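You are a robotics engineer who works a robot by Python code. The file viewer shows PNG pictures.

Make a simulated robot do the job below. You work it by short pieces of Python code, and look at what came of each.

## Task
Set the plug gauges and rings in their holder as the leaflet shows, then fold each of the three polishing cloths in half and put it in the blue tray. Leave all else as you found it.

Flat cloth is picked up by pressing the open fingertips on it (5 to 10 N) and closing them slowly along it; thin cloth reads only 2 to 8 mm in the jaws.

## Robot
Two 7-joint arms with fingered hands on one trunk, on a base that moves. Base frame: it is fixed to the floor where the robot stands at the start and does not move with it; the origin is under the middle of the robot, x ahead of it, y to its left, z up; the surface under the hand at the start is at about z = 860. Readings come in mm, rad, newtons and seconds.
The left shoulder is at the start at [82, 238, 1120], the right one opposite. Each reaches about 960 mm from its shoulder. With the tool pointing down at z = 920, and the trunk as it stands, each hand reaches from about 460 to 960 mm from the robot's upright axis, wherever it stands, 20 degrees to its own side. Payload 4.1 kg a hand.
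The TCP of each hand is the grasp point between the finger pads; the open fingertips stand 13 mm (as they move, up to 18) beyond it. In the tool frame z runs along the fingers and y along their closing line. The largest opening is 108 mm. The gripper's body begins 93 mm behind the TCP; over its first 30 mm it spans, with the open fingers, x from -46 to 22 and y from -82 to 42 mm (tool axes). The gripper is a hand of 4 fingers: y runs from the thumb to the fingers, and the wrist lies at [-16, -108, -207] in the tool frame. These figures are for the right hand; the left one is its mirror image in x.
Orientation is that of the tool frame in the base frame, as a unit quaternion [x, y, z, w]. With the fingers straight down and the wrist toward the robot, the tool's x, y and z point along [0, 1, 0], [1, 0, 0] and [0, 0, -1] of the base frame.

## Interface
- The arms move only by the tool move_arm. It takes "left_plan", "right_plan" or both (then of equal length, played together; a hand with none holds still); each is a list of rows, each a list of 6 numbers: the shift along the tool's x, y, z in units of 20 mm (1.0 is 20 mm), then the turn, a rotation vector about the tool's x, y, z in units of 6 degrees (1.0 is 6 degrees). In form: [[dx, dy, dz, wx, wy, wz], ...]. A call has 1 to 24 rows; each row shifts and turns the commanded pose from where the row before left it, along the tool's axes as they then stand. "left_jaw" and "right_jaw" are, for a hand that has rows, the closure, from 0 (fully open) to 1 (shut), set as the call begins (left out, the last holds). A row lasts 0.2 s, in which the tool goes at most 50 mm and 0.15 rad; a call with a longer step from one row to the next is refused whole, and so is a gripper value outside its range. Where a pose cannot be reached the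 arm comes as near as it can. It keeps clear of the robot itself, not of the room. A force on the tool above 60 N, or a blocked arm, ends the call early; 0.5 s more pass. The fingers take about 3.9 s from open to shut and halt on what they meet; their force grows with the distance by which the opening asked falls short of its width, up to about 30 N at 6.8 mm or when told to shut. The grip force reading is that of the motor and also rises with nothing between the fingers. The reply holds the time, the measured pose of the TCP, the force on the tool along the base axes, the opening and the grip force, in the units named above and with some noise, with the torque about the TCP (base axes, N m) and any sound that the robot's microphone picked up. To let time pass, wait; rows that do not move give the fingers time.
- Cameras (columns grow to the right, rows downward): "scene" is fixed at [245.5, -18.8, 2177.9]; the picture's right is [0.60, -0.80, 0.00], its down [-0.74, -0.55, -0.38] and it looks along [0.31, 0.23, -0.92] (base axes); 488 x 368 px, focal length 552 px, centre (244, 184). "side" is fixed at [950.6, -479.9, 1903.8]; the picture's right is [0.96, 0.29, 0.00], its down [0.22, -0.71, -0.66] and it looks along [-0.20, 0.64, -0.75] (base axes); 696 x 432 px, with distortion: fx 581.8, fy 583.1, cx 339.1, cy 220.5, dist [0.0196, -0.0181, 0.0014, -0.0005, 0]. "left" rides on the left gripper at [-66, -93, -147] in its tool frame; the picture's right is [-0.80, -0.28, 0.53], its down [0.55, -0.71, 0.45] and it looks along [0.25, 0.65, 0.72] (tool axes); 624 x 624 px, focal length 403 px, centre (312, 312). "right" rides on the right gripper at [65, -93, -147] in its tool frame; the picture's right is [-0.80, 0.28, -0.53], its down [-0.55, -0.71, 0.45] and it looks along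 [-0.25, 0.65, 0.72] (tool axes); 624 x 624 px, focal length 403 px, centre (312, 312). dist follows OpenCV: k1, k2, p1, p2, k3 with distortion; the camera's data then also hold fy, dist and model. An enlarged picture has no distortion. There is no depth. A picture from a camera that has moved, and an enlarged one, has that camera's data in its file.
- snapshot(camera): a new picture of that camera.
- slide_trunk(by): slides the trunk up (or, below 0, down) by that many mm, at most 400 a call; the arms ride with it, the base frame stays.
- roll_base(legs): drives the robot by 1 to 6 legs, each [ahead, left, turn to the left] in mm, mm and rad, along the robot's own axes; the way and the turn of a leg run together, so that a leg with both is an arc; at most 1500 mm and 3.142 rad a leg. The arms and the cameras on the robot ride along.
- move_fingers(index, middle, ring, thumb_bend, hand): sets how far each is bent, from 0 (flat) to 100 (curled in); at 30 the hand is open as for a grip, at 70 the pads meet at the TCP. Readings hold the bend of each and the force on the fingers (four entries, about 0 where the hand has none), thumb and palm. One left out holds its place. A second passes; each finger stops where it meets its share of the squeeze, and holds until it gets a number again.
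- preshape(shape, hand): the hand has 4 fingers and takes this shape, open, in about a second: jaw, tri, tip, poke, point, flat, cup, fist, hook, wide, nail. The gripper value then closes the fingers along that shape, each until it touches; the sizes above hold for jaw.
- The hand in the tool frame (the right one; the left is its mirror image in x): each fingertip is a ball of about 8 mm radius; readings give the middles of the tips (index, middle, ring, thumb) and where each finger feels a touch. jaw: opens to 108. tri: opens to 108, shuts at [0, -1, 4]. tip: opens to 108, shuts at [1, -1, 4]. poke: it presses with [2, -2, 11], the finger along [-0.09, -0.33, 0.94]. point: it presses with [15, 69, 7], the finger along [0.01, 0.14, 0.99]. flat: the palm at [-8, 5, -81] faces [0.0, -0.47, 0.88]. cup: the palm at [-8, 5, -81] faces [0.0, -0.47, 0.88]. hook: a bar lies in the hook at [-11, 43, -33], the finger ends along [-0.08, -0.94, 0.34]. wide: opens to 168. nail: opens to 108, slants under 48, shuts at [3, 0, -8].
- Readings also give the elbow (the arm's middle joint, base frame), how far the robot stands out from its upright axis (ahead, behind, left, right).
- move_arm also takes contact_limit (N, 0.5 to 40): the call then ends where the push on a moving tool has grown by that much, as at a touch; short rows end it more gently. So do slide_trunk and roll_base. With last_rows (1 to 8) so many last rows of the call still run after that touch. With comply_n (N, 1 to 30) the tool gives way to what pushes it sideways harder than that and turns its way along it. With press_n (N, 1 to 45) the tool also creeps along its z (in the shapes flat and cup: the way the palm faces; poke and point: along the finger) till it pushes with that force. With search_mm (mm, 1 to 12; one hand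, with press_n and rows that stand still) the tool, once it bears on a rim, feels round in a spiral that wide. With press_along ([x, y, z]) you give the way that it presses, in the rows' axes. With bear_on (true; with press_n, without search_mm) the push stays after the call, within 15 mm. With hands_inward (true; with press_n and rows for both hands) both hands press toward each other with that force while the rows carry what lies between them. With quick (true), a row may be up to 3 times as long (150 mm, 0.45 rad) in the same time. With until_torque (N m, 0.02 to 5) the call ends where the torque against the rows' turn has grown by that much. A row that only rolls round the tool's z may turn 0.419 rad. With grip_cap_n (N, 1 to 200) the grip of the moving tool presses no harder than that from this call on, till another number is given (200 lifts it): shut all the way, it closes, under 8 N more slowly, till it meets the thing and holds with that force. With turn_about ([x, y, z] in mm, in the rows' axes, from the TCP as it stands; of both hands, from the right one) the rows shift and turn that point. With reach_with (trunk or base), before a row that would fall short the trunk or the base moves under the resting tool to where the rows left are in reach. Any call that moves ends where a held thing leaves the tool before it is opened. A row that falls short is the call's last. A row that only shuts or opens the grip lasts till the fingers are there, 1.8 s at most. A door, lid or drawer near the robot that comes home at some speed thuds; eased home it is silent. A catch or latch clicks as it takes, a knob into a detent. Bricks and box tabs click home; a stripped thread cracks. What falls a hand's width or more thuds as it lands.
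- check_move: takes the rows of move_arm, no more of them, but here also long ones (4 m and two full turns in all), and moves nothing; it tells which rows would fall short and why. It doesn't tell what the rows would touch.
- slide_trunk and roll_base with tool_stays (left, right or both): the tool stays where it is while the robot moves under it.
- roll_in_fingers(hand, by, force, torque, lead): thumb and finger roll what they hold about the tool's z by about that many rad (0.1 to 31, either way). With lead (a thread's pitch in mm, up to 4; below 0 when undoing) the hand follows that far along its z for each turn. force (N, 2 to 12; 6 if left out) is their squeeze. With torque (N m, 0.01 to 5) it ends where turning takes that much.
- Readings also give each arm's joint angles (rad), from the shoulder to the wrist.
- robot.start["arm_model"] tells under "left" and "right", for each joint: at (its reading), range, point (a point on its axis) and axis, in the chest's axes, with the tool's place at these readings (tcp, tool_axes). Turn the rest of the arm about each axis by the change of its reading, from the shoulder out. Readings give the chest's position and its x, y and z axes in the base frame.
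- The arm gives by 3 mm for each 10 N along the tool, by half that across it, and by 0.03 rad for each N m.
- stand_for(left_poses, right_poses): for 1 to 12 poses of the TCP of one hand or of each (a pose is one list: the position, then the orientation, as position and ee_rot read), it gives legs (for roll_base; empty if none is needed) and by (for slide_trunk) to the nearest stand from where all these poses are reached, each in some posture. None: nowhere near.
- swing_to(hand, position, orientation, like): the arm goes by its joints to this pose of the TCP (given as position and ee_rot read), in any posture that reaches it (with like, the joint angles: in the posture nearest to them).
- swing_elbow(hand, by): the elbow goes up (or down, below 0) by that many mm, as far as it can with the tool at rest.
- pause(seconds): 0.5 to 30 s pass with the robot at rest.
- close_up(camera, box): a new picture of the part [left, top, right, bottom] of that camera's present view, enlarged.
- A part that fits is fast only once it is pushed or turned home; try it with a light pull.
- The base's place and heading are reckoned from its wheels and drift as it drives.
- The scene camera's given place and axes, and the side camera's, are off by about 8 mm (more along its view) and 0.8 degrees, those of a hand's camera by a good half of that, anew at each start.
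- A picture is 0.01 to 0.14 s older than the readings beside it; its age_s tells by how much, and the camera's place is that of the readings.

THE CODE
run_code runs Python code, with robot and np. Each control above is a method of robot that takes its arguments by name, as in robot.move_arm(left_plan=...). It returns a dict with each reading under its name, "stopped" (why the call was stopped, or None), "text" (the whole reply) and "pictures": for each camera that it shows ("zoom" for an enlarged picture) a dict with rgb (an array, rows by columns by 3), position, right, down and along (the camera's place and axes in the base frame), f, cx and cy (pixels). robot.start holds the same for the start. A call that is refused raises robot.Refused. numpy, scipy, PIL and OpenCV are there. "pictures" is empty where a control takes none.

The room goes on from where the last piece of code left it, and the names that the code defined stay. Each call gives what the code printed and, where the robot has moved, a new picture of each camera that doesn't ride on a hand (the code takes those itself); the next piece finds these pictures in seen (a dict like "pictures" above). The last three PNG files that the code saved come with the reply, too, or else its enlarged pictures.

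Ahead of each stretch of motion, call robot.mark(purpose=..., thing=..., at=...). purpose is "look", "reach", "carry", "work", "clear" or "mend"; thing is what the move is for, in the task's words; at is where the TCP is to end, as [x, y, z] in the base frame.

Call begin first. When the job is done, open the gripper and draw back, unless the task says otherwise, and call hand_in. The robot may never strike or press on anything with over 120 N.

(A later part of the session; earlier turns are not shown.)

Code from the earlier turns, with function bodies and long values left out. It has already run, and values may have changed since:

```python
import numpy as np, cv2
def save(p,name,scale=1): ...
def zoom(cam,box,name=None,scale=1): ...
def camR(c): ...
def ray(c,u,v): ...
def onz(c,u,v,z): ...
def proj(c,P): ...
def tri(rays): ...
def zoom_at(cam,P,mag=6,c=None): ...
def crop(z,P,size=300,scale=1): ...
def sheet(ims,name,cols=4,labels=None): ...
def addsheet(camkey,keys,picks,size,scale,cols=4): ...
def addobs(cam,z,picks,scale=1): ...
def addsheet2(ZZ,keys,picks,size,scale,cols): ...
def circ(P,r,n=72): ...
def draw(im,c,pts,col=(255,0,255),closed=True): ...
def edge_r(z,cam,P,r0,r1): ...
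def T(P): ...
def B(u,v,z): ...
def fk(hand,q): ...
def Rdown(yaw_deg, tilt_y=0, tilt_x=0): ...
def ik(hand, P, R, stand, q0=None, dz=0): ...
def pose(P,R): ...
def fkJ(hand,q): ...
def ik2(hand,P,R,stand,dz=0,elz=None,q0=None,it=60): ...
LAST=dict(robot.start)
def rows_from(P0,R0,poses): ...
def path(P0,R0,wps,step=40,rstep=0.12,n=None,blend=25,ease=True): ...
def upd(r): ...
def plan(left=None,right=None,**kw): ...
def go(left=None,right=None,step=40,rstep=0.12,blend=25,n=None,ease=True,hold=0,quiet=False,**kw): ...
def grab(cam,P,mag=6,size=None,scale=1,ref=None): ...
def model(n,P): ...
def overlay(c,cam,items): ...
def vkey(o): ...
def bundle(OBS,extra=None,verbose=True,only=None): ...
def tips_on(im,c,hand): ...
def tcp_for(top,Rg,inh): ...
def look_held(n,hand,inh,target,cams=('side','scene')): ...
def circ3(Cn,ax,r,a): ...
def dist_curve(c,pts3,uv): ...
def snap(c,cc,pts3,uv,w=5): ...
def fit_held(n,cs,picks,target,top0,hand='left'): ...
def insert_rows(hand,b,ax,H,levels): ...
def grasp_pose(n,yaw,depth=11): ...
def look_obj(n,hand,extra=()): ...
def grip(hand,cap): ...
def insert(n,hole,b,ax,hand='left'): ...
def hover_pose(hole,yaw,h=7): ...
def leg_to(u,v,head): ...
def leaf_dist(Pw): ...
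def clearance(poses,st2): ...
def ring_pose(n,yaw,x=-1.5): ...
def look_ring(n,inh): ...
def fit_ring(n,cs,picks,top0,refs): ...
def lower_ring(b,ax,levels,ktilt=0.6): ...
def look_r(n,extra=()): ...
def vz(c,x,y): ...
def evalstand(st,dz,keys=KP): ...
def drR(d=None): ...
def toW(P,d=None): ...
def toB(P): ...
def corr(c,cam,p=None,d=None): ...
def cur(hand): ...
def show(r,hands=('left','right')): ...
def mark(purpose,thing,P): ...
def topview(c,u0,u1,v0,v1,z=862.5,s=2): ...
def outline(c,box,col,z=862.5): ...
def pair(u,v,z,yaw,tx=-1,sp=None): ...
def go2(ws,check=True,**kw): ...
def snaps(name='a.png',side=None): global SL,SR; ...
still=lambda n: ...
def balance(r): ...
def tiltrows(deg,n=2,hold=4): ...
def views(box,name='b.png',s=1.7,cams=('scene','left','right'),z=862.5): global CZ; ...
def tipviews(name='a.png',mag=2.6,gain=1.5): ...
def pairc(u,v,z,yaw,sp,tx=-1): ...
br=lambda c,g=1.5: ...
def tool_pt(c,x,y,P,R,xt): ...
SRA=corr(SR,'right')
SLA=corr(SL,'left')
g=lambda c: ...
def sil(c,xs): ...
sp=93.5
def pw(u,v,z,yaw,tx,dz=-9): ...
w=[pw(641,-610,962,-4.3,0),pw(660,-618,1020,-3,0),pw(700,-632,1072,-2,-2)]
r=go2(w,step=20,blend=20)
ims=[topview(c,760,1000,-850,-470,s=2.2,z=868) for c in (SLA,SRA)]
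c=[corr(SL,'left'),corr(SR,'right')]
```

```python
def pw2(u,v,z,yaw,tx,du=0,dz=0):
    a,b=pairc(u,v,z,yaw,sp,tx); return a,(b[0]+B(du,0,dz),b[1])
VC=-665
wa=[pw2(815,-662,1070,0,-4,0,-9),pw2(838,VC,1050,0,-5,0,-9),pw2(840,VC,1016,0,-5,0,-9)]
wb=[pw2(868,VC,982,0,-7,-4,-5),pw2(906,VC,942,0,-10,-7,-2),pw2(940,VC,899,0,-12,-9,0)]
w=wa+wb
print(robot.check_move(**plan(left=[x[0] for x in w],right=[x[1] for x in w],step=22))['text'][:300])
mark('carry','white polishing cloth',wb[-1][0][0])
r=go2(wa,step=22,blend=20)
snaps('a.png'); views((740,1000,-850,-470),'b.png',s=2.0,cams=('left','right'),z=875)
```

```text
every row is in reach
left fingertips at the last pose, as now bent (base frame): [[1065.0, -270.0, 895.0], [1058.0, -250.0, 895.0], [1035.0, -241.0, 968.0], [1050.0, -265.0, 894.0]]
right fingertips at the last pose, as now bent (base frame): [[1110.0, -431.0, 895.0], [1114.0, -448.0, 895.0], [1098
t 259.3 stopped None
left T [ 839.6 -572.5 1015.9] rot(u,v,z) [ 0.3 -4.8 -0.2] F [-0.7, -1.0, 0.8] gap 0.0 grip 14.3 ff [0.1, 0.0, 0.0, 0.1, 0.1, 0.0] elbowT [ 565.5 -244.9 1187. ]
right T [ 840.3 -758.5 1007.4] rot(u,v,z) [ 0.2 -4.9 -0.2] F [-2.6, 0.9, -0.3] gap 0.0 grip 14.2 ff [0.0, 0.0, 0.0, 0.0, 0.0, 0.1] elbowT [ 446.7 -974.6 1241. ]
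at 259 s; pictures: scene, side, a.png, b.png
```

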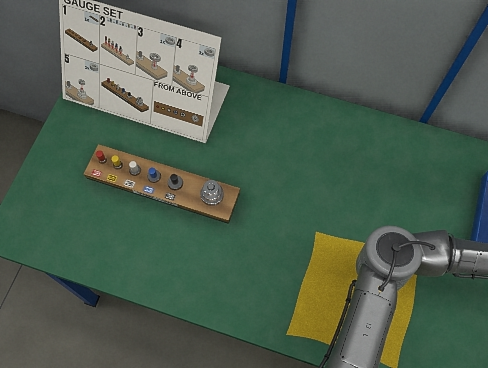

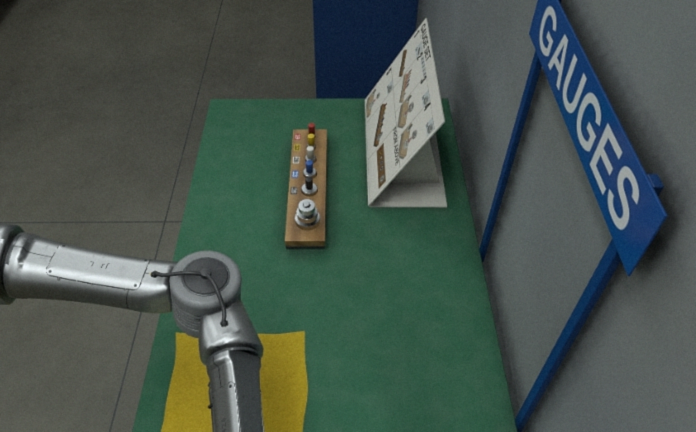

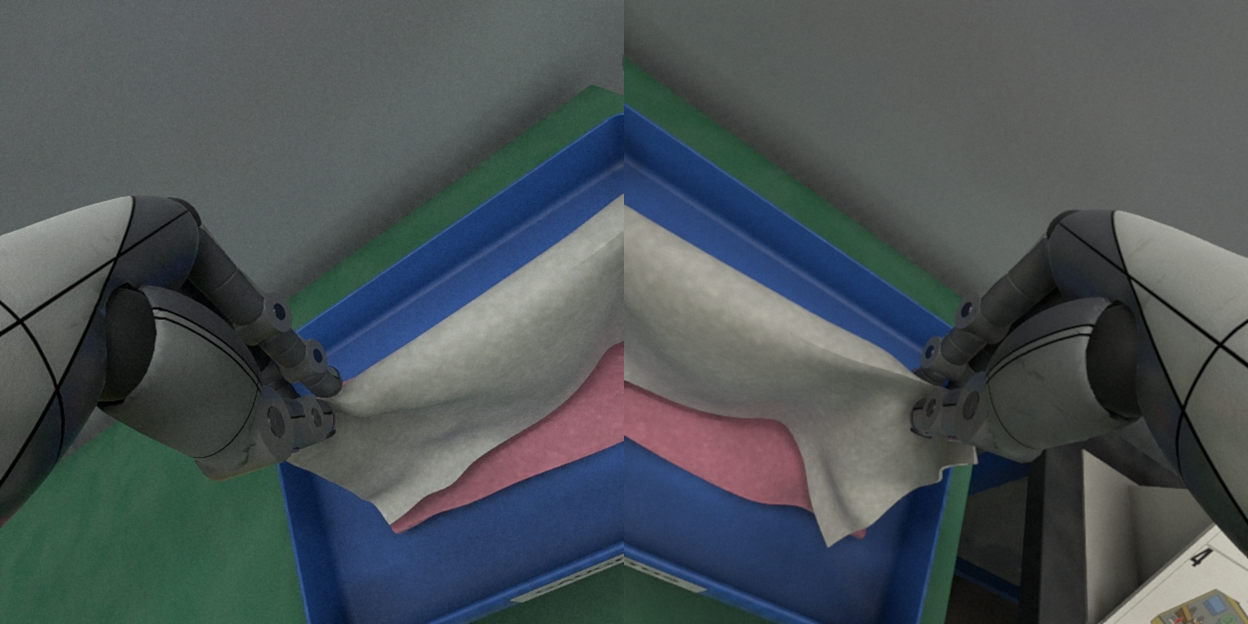

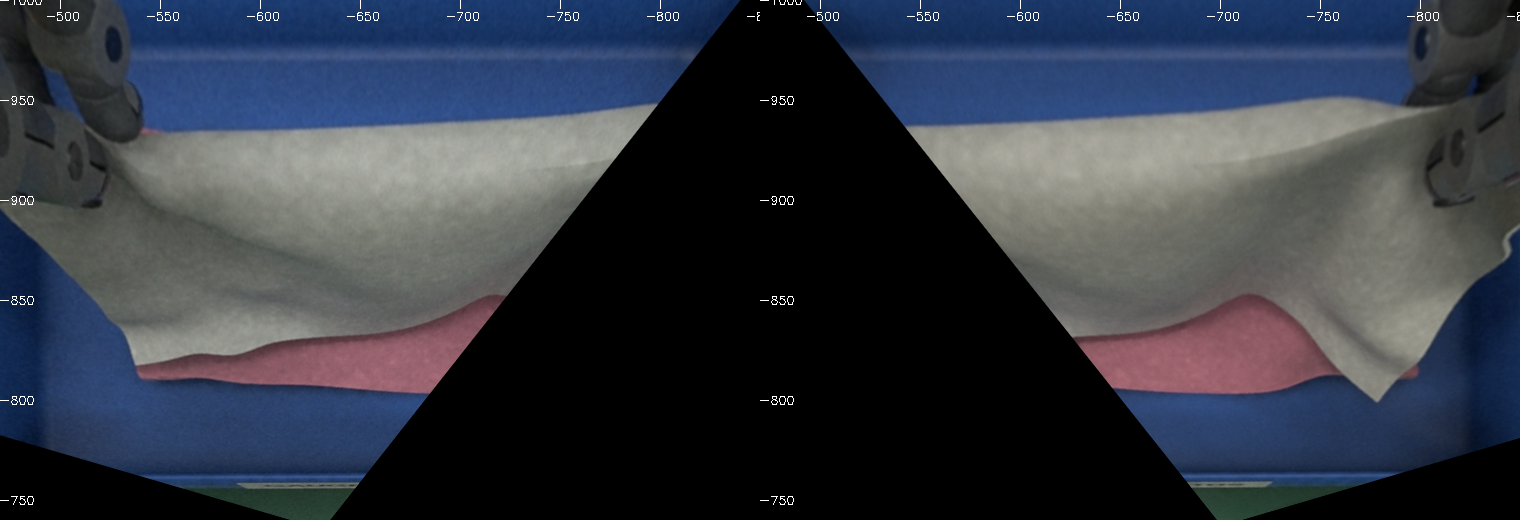

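```python
wb=[pw2(866,VC,990,0,-7,-4,-5),pw2(906,VC,948,0,-10,-7,-2),pw2(941,VC,901,0,-12,-7,0)]
r=go2(wb,step=14,blend=20)
snaps('a.png'); views((740,1000,-850,-470),'b.png',s=2.0,cams=('left','right'),z=878)
```

```text
t 263.1 stopped None
left T [ 941.7 -571.   900.9] rot(u,v,z) [  0.  -12.1   0.2] F [-0.3, -2.2, 1.3] gap 0.0 grip 13.7 ff [0.0, 0.0, 0.1, 0.1, 0.0, 0.0] elbowT [ 540.1 -322.9 1131. ]
right T [ 934.3 -758.1  901.2] rot(u,v,z) [  0.1 -11.8   0.2] F [-1.3, -0.3, -0.5] gap 0.0 grip 14.0 ff [0.0, 0.0, 0.1, 0.1, 0.0, 0.0] elbowT [ 490.5 -915.  1170. ]
at 263 s; pictures: scene, side, a.png, b.png
```

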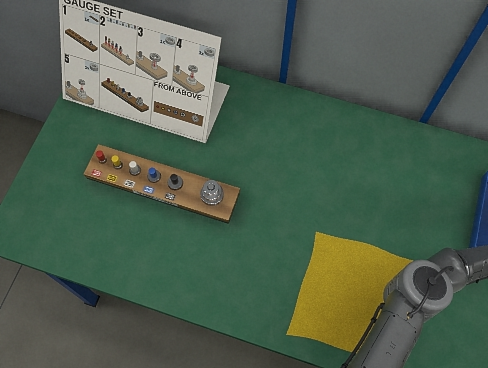

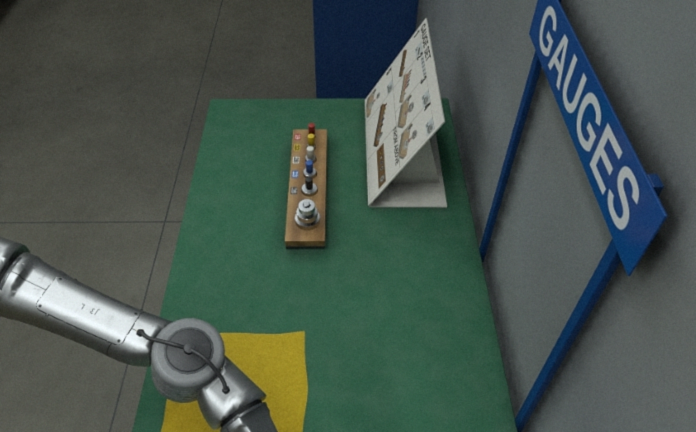

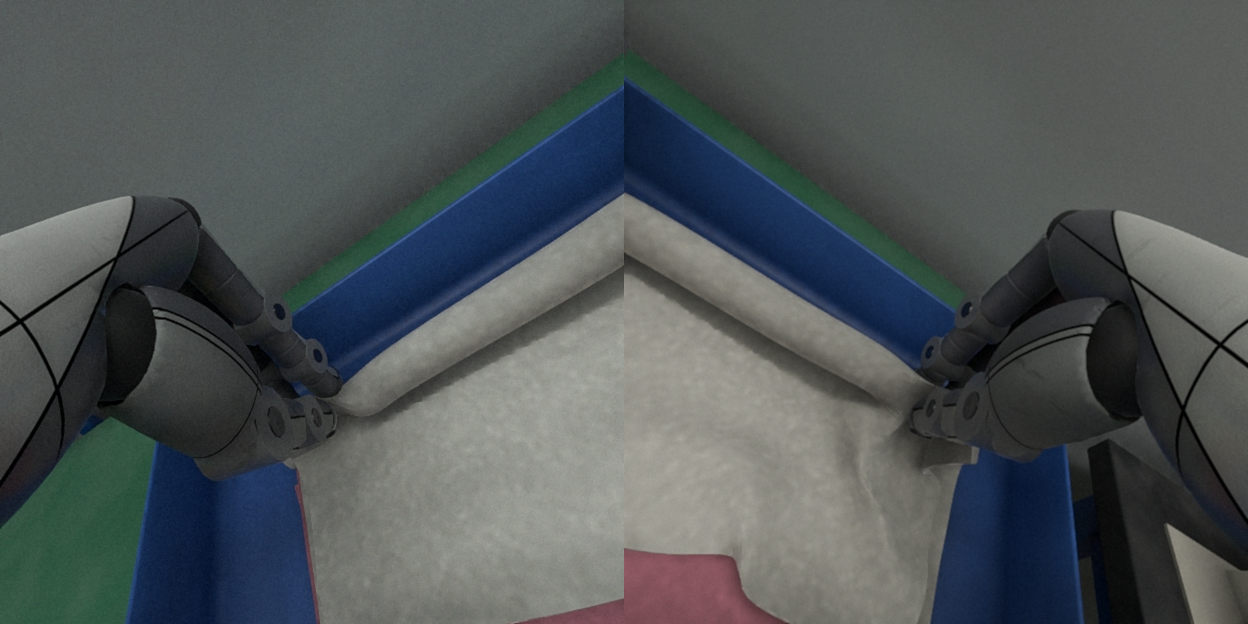

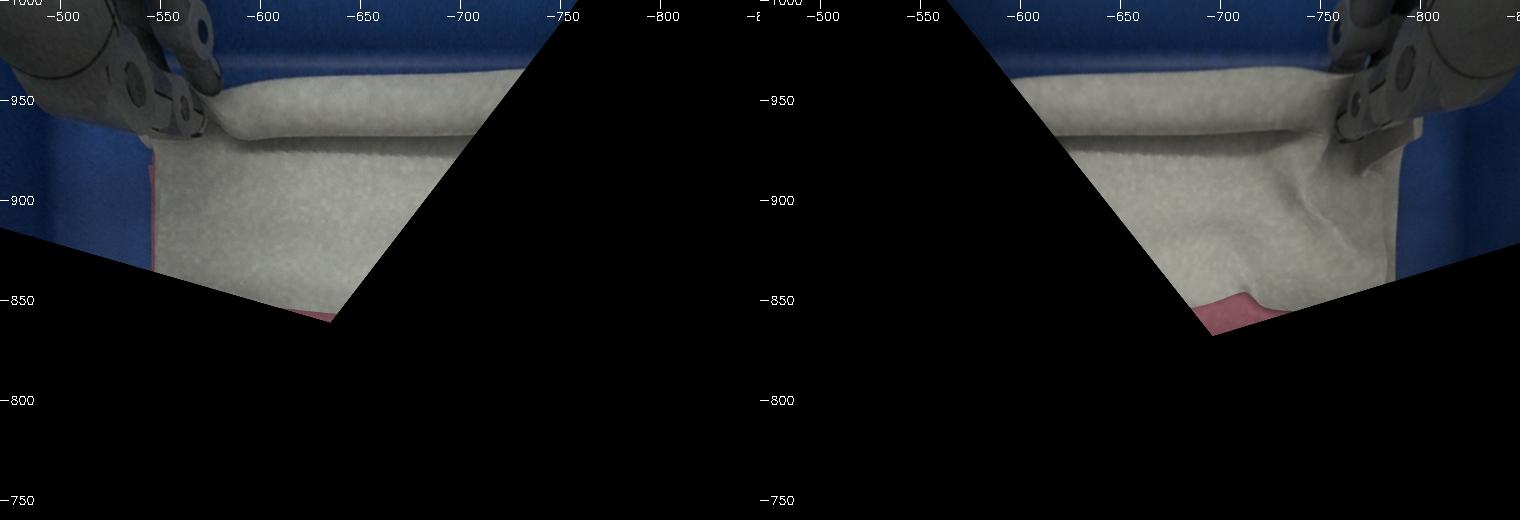

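```python
w=[pw2(950,VC,897,0,-12,-3,0)]
r=go2(w,n=3,contact_limit=7)
if r['stopped'] is None:
    mark('clear','white polishing cloth',w[-1][0][0]+[0,0,50])
    r=upd(robot.move_arm(left_plan=still(4),right_plan=still(4),left_jaw=0.82,right_jaw=0.82)); show(r)
    w=[pw2(954,VC,925,0,-12,-3,0),pw2(935,VC,965,0,-10,0,0),pw2(890,VC+10,1000,0,-7,0,0)]
    r=go2(w,step=22,blend=15)
snaps('a.png'); views((740,1000,-850,-470),'b.png',s=2.0,cams=('left','right'),z=878)
```

```text
t 264.5 stopped None
left T [ 950.4 -572.   897.5] rot(u,v,z) [  0.  -12.1   0.2] F [-2.1, -1.9, 1.2] gap 0.0 grip 13.7 ff [0.0, 0.0, 0.0, 0.0, 0.0, 0.1] elbowT [ 534.5 -341.  1131. ]
right T [ 947.1 -758.1  897. ] rot(u,v,z) [ -0.2 -12.4   0.3] F [-1.2, -0.9, -1.9] gap 0.0 grip 13.4 ff [0.1, 0.0, 0.0, 0.0, 0.0, 0.1] elbowT [ 497.9 -904.7 1166. ]
t 266.6 stopped None
left T [ 950.5 -572.1  897.3] rot(u,v,z) [  0.  -12.1   0.2] F [-1.5, -1.8, 0.4] gap 20.7 grip 0.0 ff [0.0, 0.2, 0.0, 0.1, 0.0, 0.0] elbowT [ 534.5 -341.  1131. ]
right T [ 947.1 -758.3  896.9] rot(u,v,z) [ -0.2 -12.4   0.3] F [-1.1, -0.9, -1.9] gap 20.7 grip 0.1 ff [0.0, 0.0, 0.0, 0.0, 0.1, 0.1] elbowT [ 497.9 -904.7 1166. ]
t 269.3 stopped None
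left T [ 889.1 -560.2 1000.1] rot(u,v,z) [-0.2 -7.  -0.1] F [-0.5, -0.6, 0.4] gap 20.7 grip 0.0 ff [0.0, 0.0, 0.1, 0.0, 0.0, 0.0] elbowT [ 564.5 -255.  1182. ]
right T [ 889.7 -748.3 1000. ] rot(u,v,z) [ 0.1 -7.1 -0.4] F [-2.1, 1.1, 0.1] gap 20.5 grip 0.0 ff [0.0, 0.0, 0.1, 0.1, 0.1, 0.0] elbowT [ 474.9 -944.7 1231. ]
at 269 s; pictures: scene, side, a.png, b.png
```

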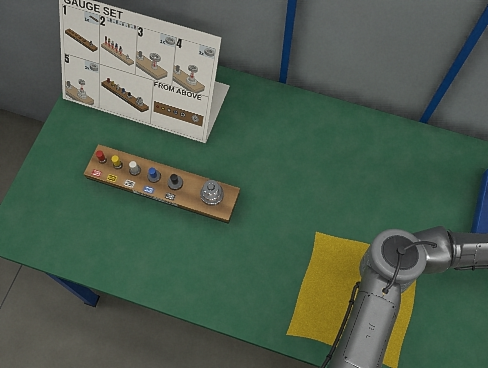

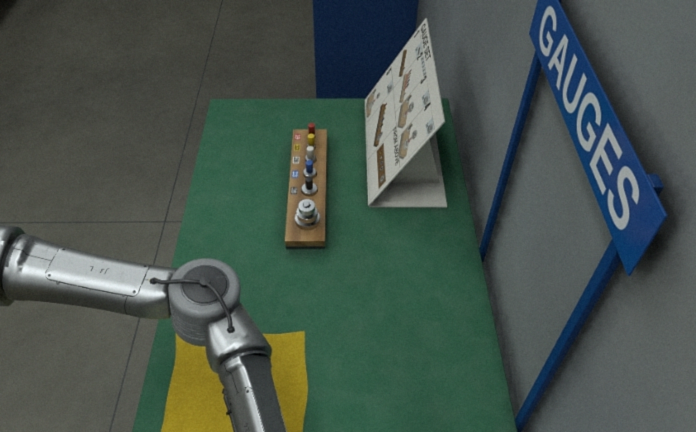

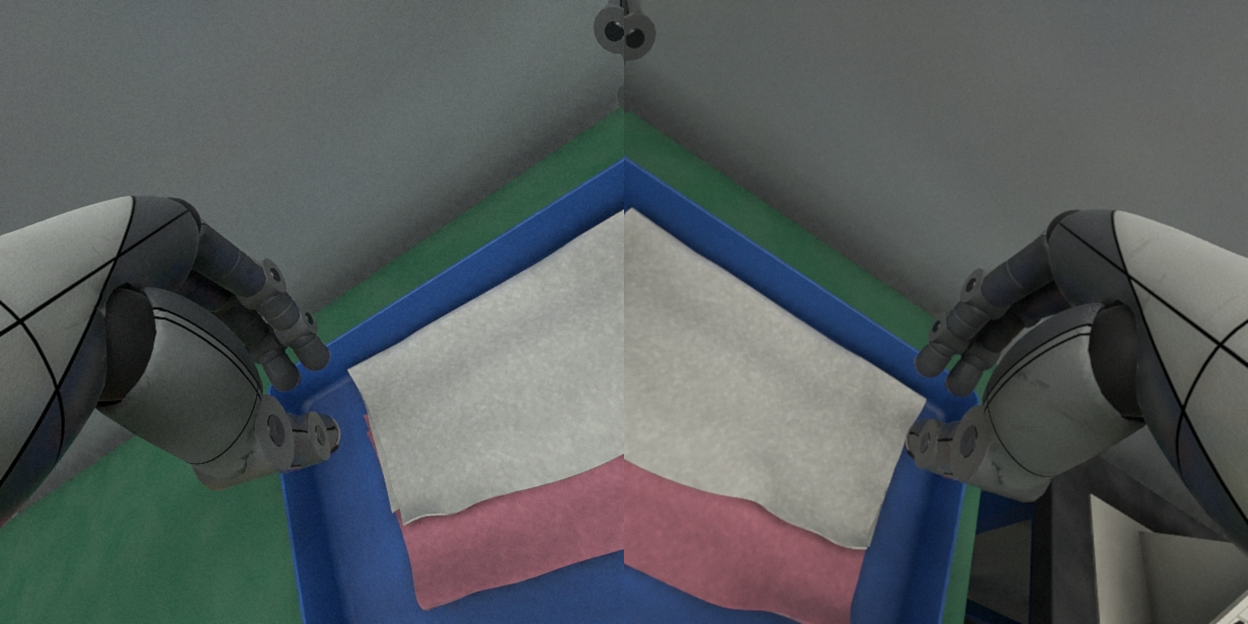

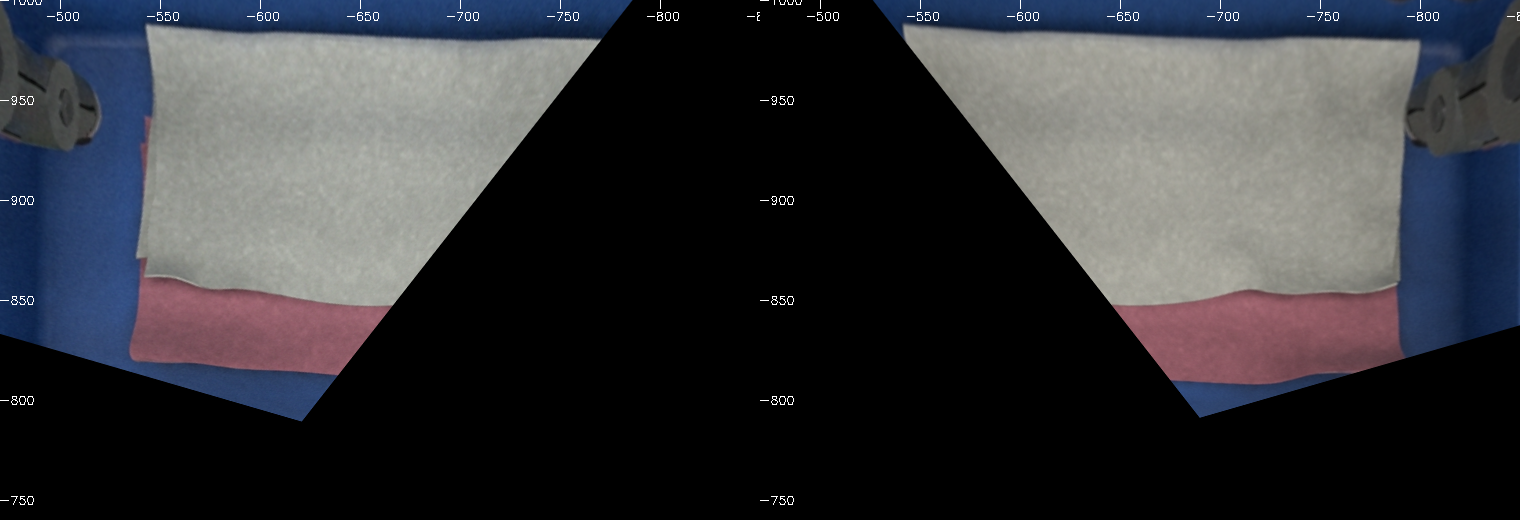

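```python
views((400,760,-440,-80),'b.png',s=2.0,cams=('scene','side'))
sp=96
w=[pairc(765,-430,985,0,sp,-2),pairc(692,-265,940,0,sp,0),pairc(685,-250,902,0,sp,0.7)]
print(robot.check_move(**plan(left=[x[0] for x in w],right=[x[1] for x in w],step=40))['text'][:300])
```

```text
every row is in reach
left fingertips at the last pose, as now bent (base frame): [[714.0, 59.0, 898.0], [708.0, 77.0, 898.0], [679.0, 86.0, 962.0], [676.0, 57.0, 899.0]]
right fingertips at the last pose, as now bent (base frame): [[763.0, -109.0, 897.0], [768.0, -126.0, 898.0], [750.0, -151.0, 962
at 269 s; pictures: scene, side, b.png
```

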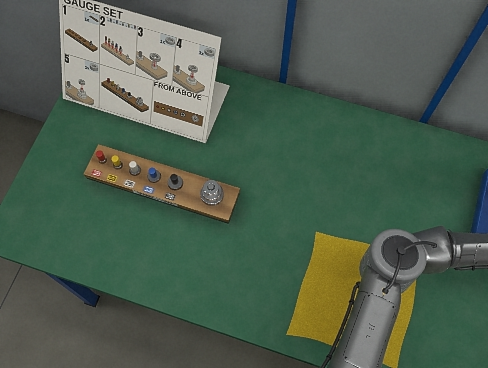

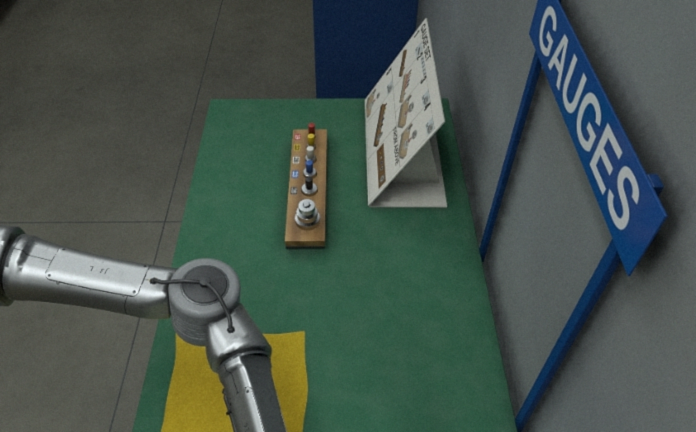

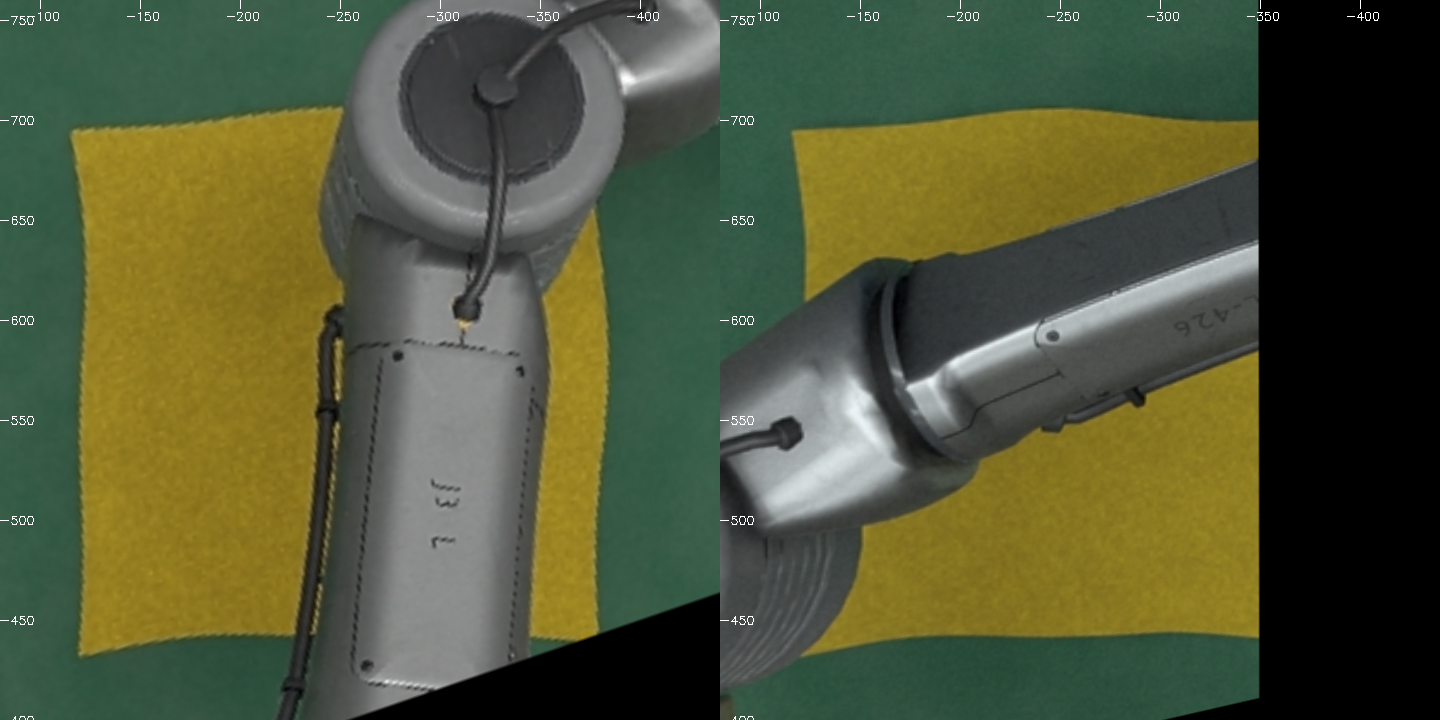

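```python
sp=97
w=[pairc(765,-430,985,0,sp,-2),pairc(692,-262,940,1,sp,0),pairc(685.5,-246.5,900,1,sp,0.7)]
mark('reach','yellow polishing cloth',w[-1][0][0])
r=go2(w,step=40,blend=30,left_jaw=0.77,right_jaw=0.77)
snaps('a.png'); views((600,760,-420,-80),'b.png',s=2.4,cams=('left','right'))
```

```text
t 273.3 stopped None
left T [ 685.3 -149.4  899.6] rot(u,v,z) [0.  0.6 0.8] F [-1.1, 0.1, 0.1] gap 24.4 grip 0.1 ff [0.1, 0.0, 0.0, 0.1, 0.0, 0.0] elbowT [ 354.9  117.3 1173. ]
right T [ 686.3 -344.   900.8] rot(u,v,z) [-0.1  0.7  1. ] F [-1.2, 1.0, 0.5] gap 25.1 grip 0.1 ff [0.0, 0.1, 0.0, 0.0, 0.1, 0.1] elbowT [ 564.3 -691.8 1169. ]
at 273 s; pictures: scene, side, a.png, b.png
```

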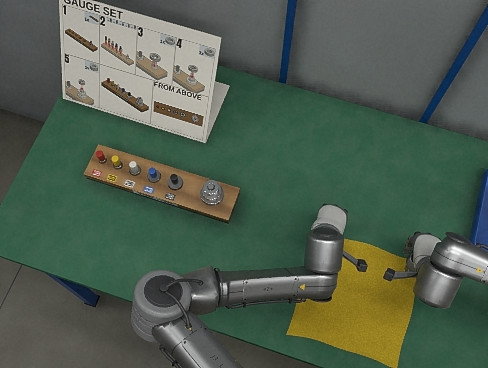

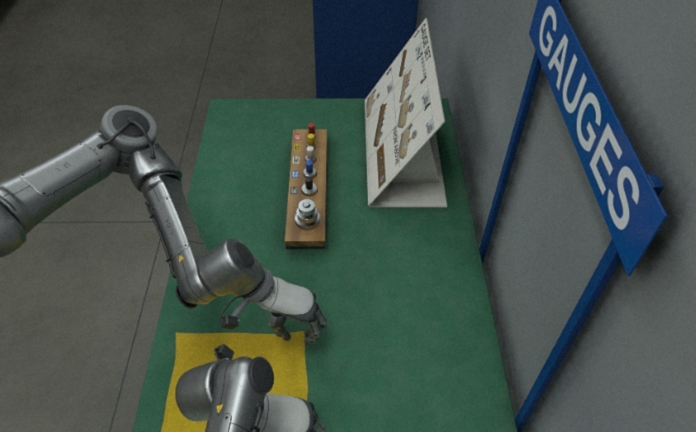

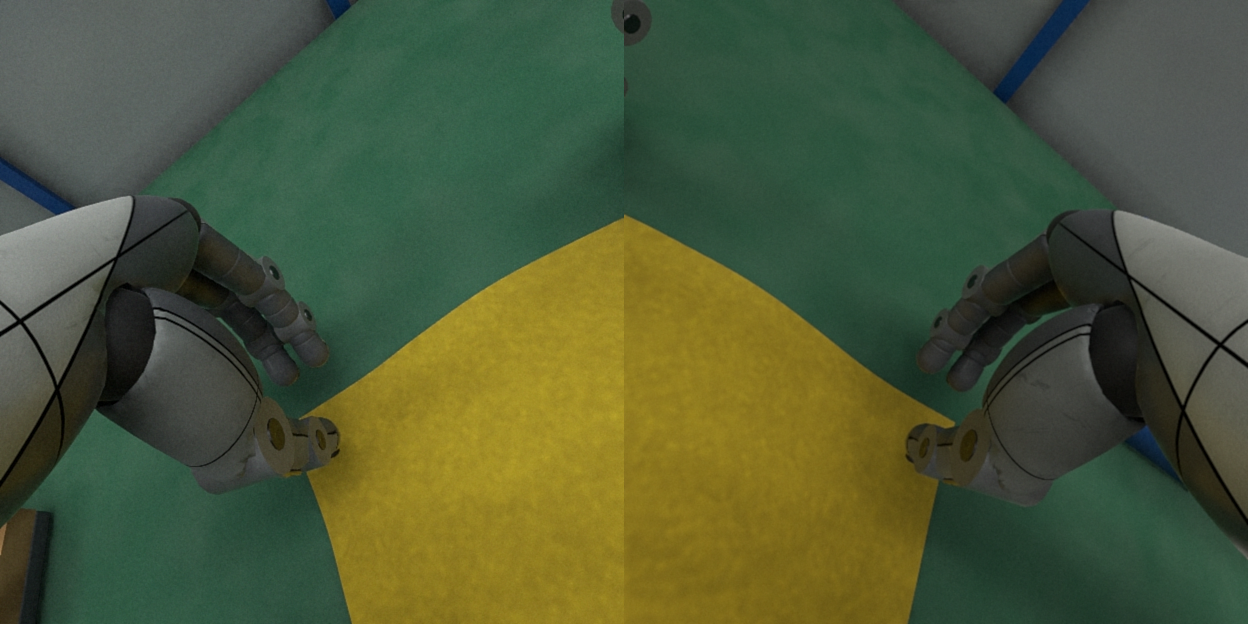

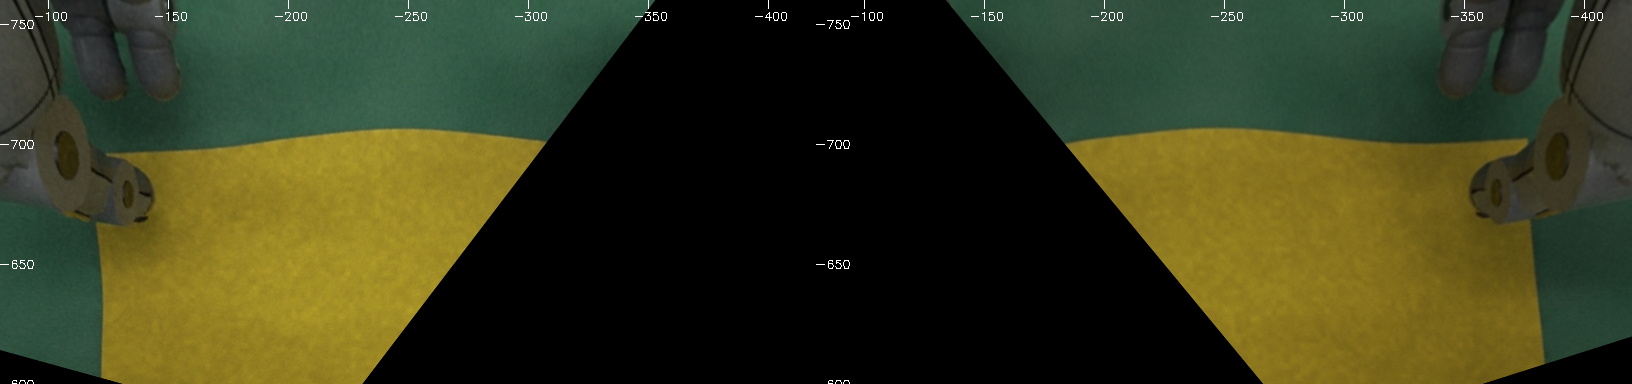

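```python
tL=B(685.5,-150,878.5); tR=B(689,-344,878.5)
r=go(left=[(tL,Rdown(1,0,0.6))],right=[(tR,Rdown(1,0,1.0))],n=3)
M0={h:np.array(r[h+'_moment']) for h in('left','right')}; F0={h:np.array(r[h+'_force']) for h in('left','right')}
r=upd(robot.move_arm(left_plan=still(8),right_plan=still(8),press_n=6)); show(r); balance(r)
tipviews()
```

```text
t 274.6 stopped None
left T [ 685.2 -150.1  879. ] rot(u,v,z) [-0.2  0.6  1.2] F [-1.2, 0.1, -0.4] gap 24.4 grip 0.1 ff [0.1, 0.0, 0.0, 0.1, 0.1, 0.0] elbowT [ 357.1  114.5 1164. ]
right T [ 689.  -344.1  878.4] rot(u,v,z) [0.  1.3 1. ] F [-1.1, 0.1, 0.1] gap 25.1 grip 0.0 ff [0.0, 0.0, 0.0, 0.0, 0.0, 0.0] elbowT [ 561.1 -691.9 1154. ]
t 276.7 stopped None
left T [ 686.2 -149.7  873.2] rot(u,v,z) [-0.1  0.3  1.2] F [-1.6, 0.7, 6.2] gap 25.3 grip 0.0 ff [2.5, 0.0, 0.1, 0.1, 0.0, 0.1] elbowT [ 357.8  113.3 1159. ]
right T [ 689.1 -343.7  873.2] rot(u,v,z) [0.1 0.9 1. ] F [0.1, 0.0, 5.2] gap 25.5 grip 0.1 ff [4.1, 0.1, 0.1, 0.0, 0.1, 0.0] elbowT [ 559.8 -689.4 1151. ]
left dF [-0.4  0.6  6.6] dM [0.02, 0.11, 0.13] centre of push (u) -16 [[-8.4, 18.6, 4.5], [10.1, 20.2, 4.0], [26.5, -8.3, -59.8], [0.5, -20.8, 3.4]] [[-9.2, 19.7, 13.3], None, None, None]
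right dF [ 1.2 -0.1  5.1] dM [0.02, 0.0, -0.08] centre of push (u) -1 [[8.8, 19.3, 4.2], [-8.8, 19.9, 3.9], [-26.9, -8.2, -58.6], [-1.0, -21.0, 2.7]] [[9.8, 20.7, 12.9], None, None, None]
at 277 s; pictures: scene, side, a.png
```

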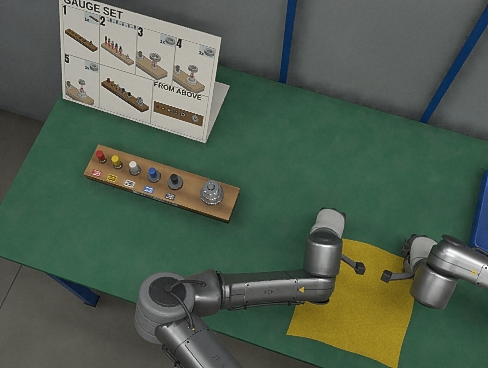

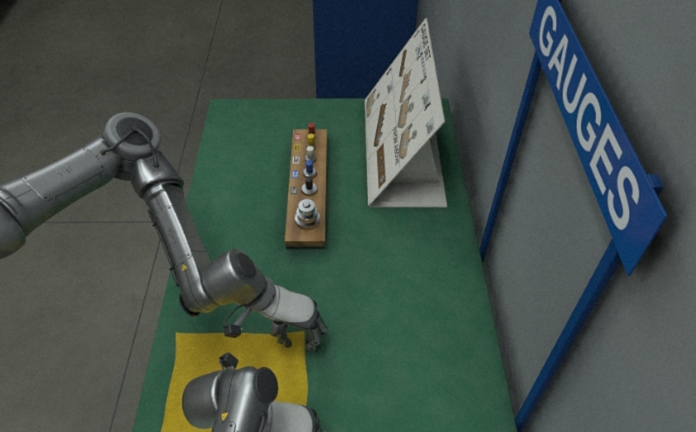

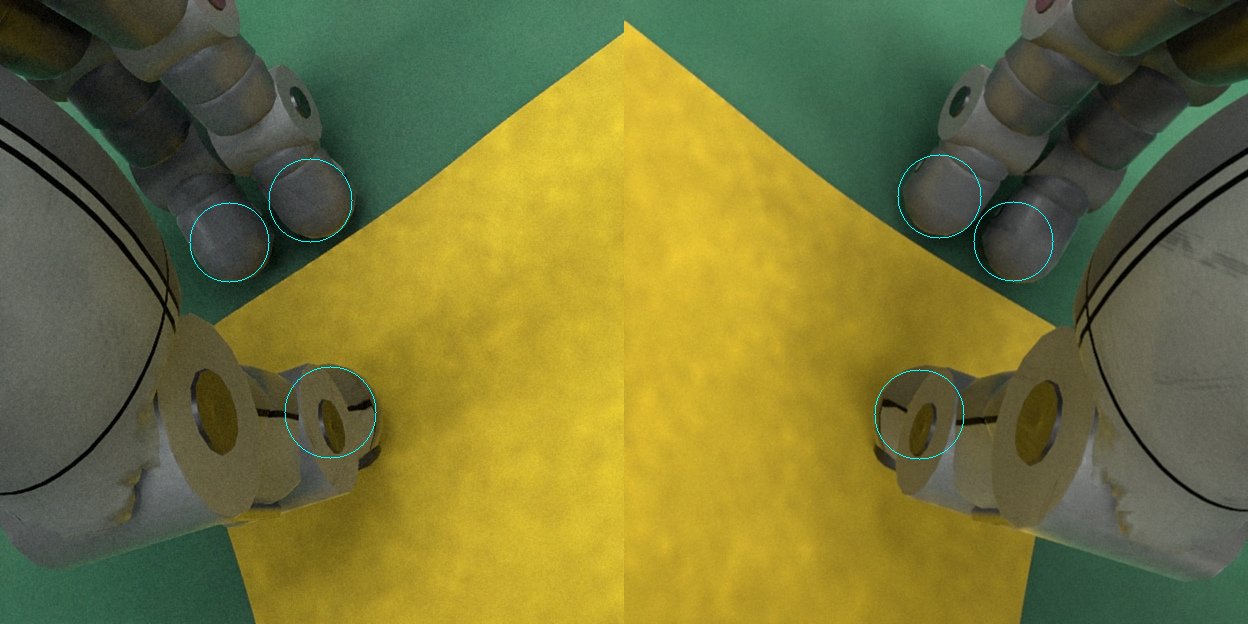

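```python
mark('work','yellow polishing cloth',cur('left')[0])
r=upd(robot.move_arm(left_plan=still(9),right_plan=still(9),left_jaw=1.0,right_jaw=1.0,grip_cap_n=14,press_n=6)); show(r)
for h in('left','right'): print(LAST[h+'_fingertips'],LAST[h+'_bend'])
tipviews(mag=3.5,gain=1.4)
```

```text
t 280.6 stopped None
left T [ 685.2 -149.9  874. ] rot(u,v,z) [-0.1  0.5  1.2] F [-1.8, -0.9, 5.9] gap 0.0 grip 14.5 ff [0.0, 0.1, 0.0, 0.1, 0.0, 0.0] elbowT [ 357.8  113.3 1159. ]
right T [ 687.4 -343.7  872.8] rot(u,v,z) [0.1 1.1 1.1] F [-2.5, -1.1, 5.7] gap 0.0 grip 14.5 ff [0.0, 0.0, 0.0, 0.0, 0.0, 0.0] elbowT [ 559.8 -689.4 1151. ]
[[-7.9, -3.4, 1.4], [10.3, 1.7, 4.4], [26.9, -4.4, -71.6], [0.5, -12.4, 3.2]] [72.0, 71.0, 100.0, 67.0]
[[9.8, 0.5, 4.2], [-11.6, -3.2, 1.0], [-26.5, -5.2, -71.1], [1.3, -7.4, 3.0]] [71.0, 73.0, 100.0, 71.0]
at 281 s; pictures: scene, side, a.png
```

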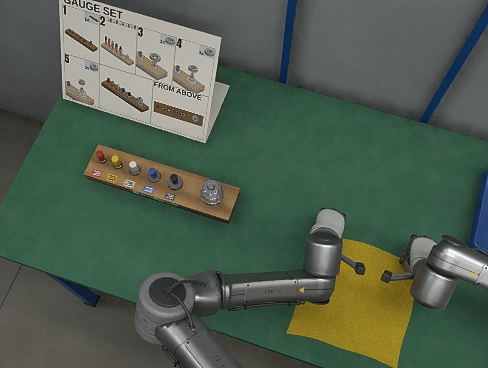

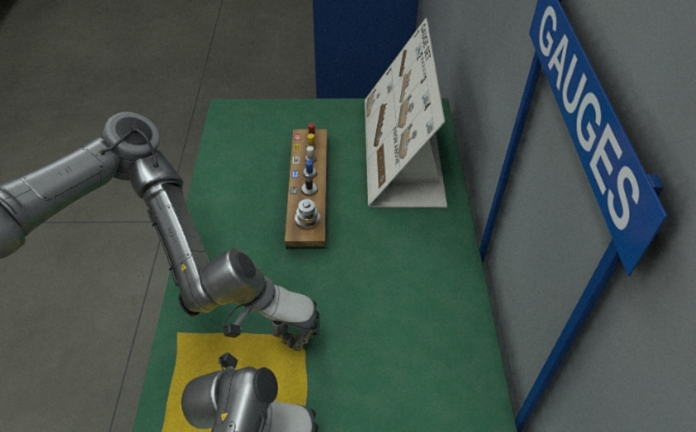

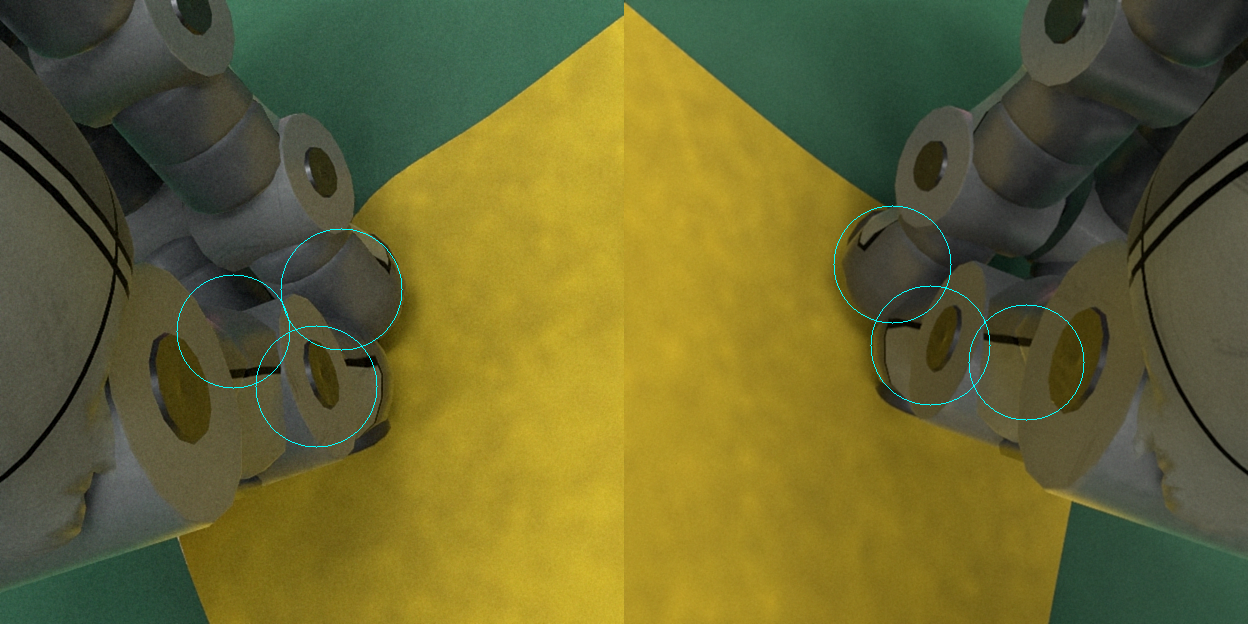

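```python
PL,_=cur('left'); PR,_=cur('right')
r=go(left=[(PL+[0,0,14],None)],right=[(PR+[0,0,14],None)],n=2)
for h in('left','right'): print(LAST[h+'_fingertips'],LAST[h+'_bend'])
tipviews(); snaps('b.png'); views((600,760,-420,-80),'c.png',s=2.4,cams=('left','right','side'))
```

```text
t 281.5 stopped None
left T [ 684.8 -150.1  884.8] rot(u,v,z) [-0.2  0.6  1.2] F [-1.3, -0.2, -0.2] gap 0.0 grip 14.4 ff [0.1, 0.0, 0.0, 0.0, 0.1, 0.0] elbowT [ 357.4  115.5 1166. ]
right T [ 688.6 -343.5  883.3] rot(u,v,z) [0.  1.1 1. ] F [-0.2, 1.7, -0.6] gap 0.0 grip 14.0 ff [0.0, 0.1, 0.0, 0.1, 0.1, 0.1] elbowT [ 561.4 -690.9 1158. ]
[[-8.0, -1.4, 3.7], [10.5, -0.4, 4.1], [26.9, -4.4, -71.6], [-1.3, -9.4, 2.0]] [71.0, 72.0, 100.0, 68.0]
[[12.2, 1.7, 4.0], [-11.6, -3.2, 1.0], [-26.5, -5.2, -71.1], [2.4, -5.7, 1.9]] [70.0, 73.0, 100.0, 72.0]
at 282 s; pictures: scene, side, a.png, b.png
```

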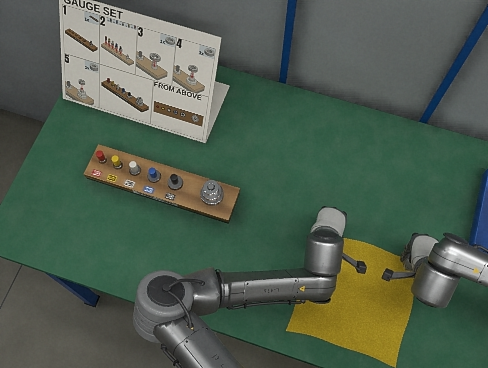

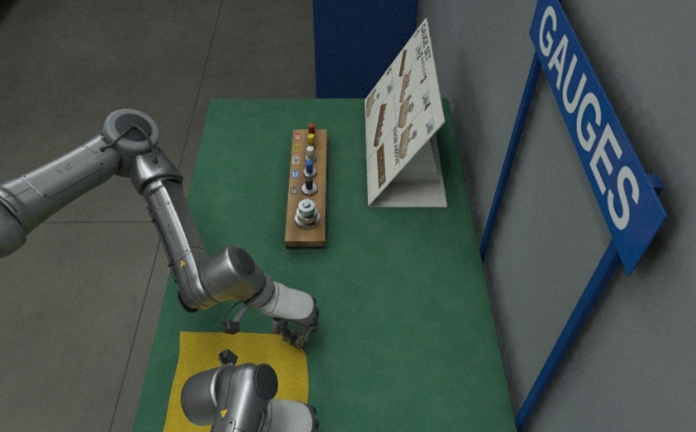

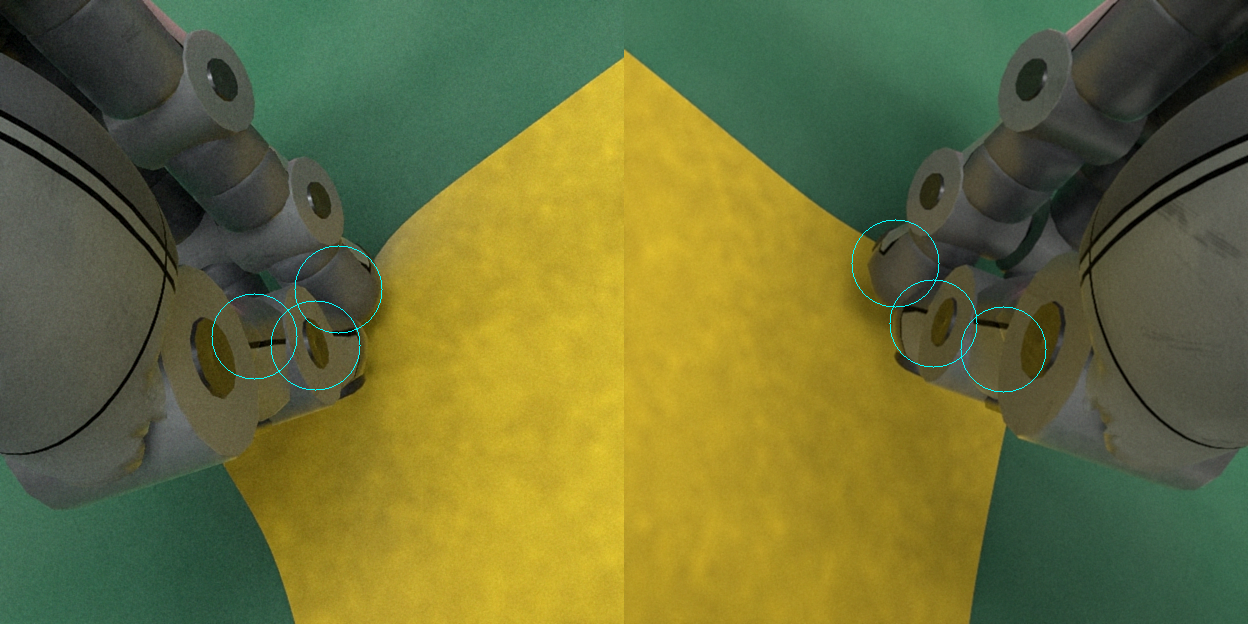

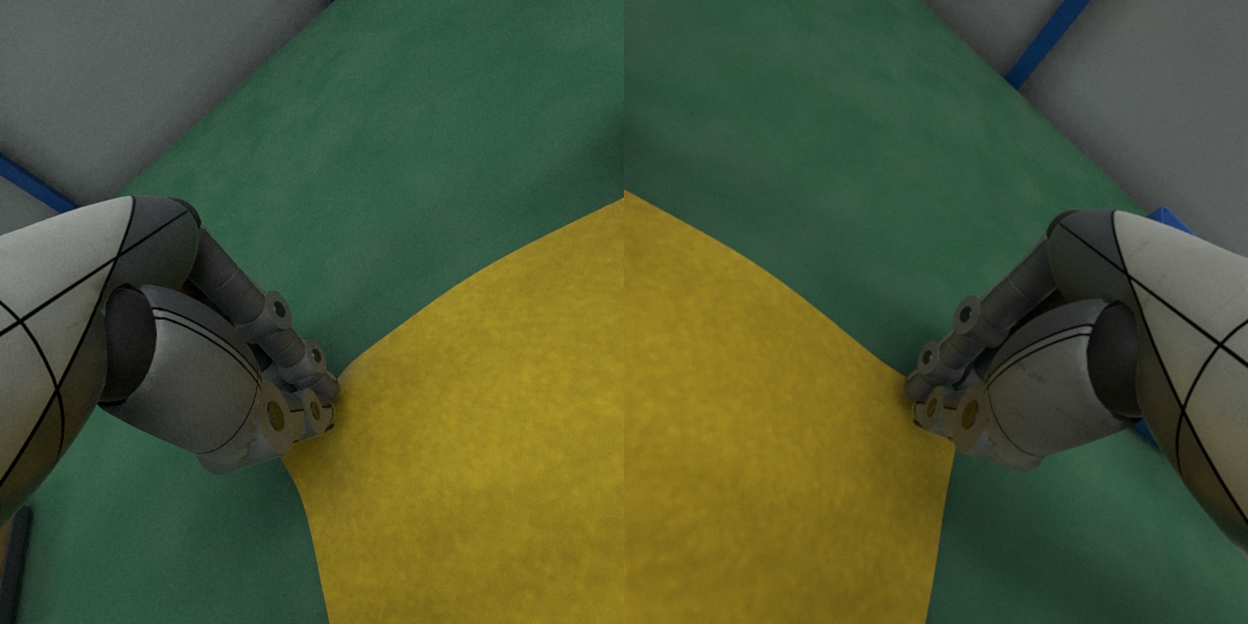

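```python
views((600,760,-420,-80),'a.png',s=2.4,cams=('left','right'))
c=corr(grab('side',B(680,-150,872),mag=6),'side'); sheet([np.clip(np.asarray(c['rgb']).astype(float)*1.5,0,255).astype(np.uint8)],'b.png',1)
```

```text
at 282 s; pictures: a.png, b.png
```

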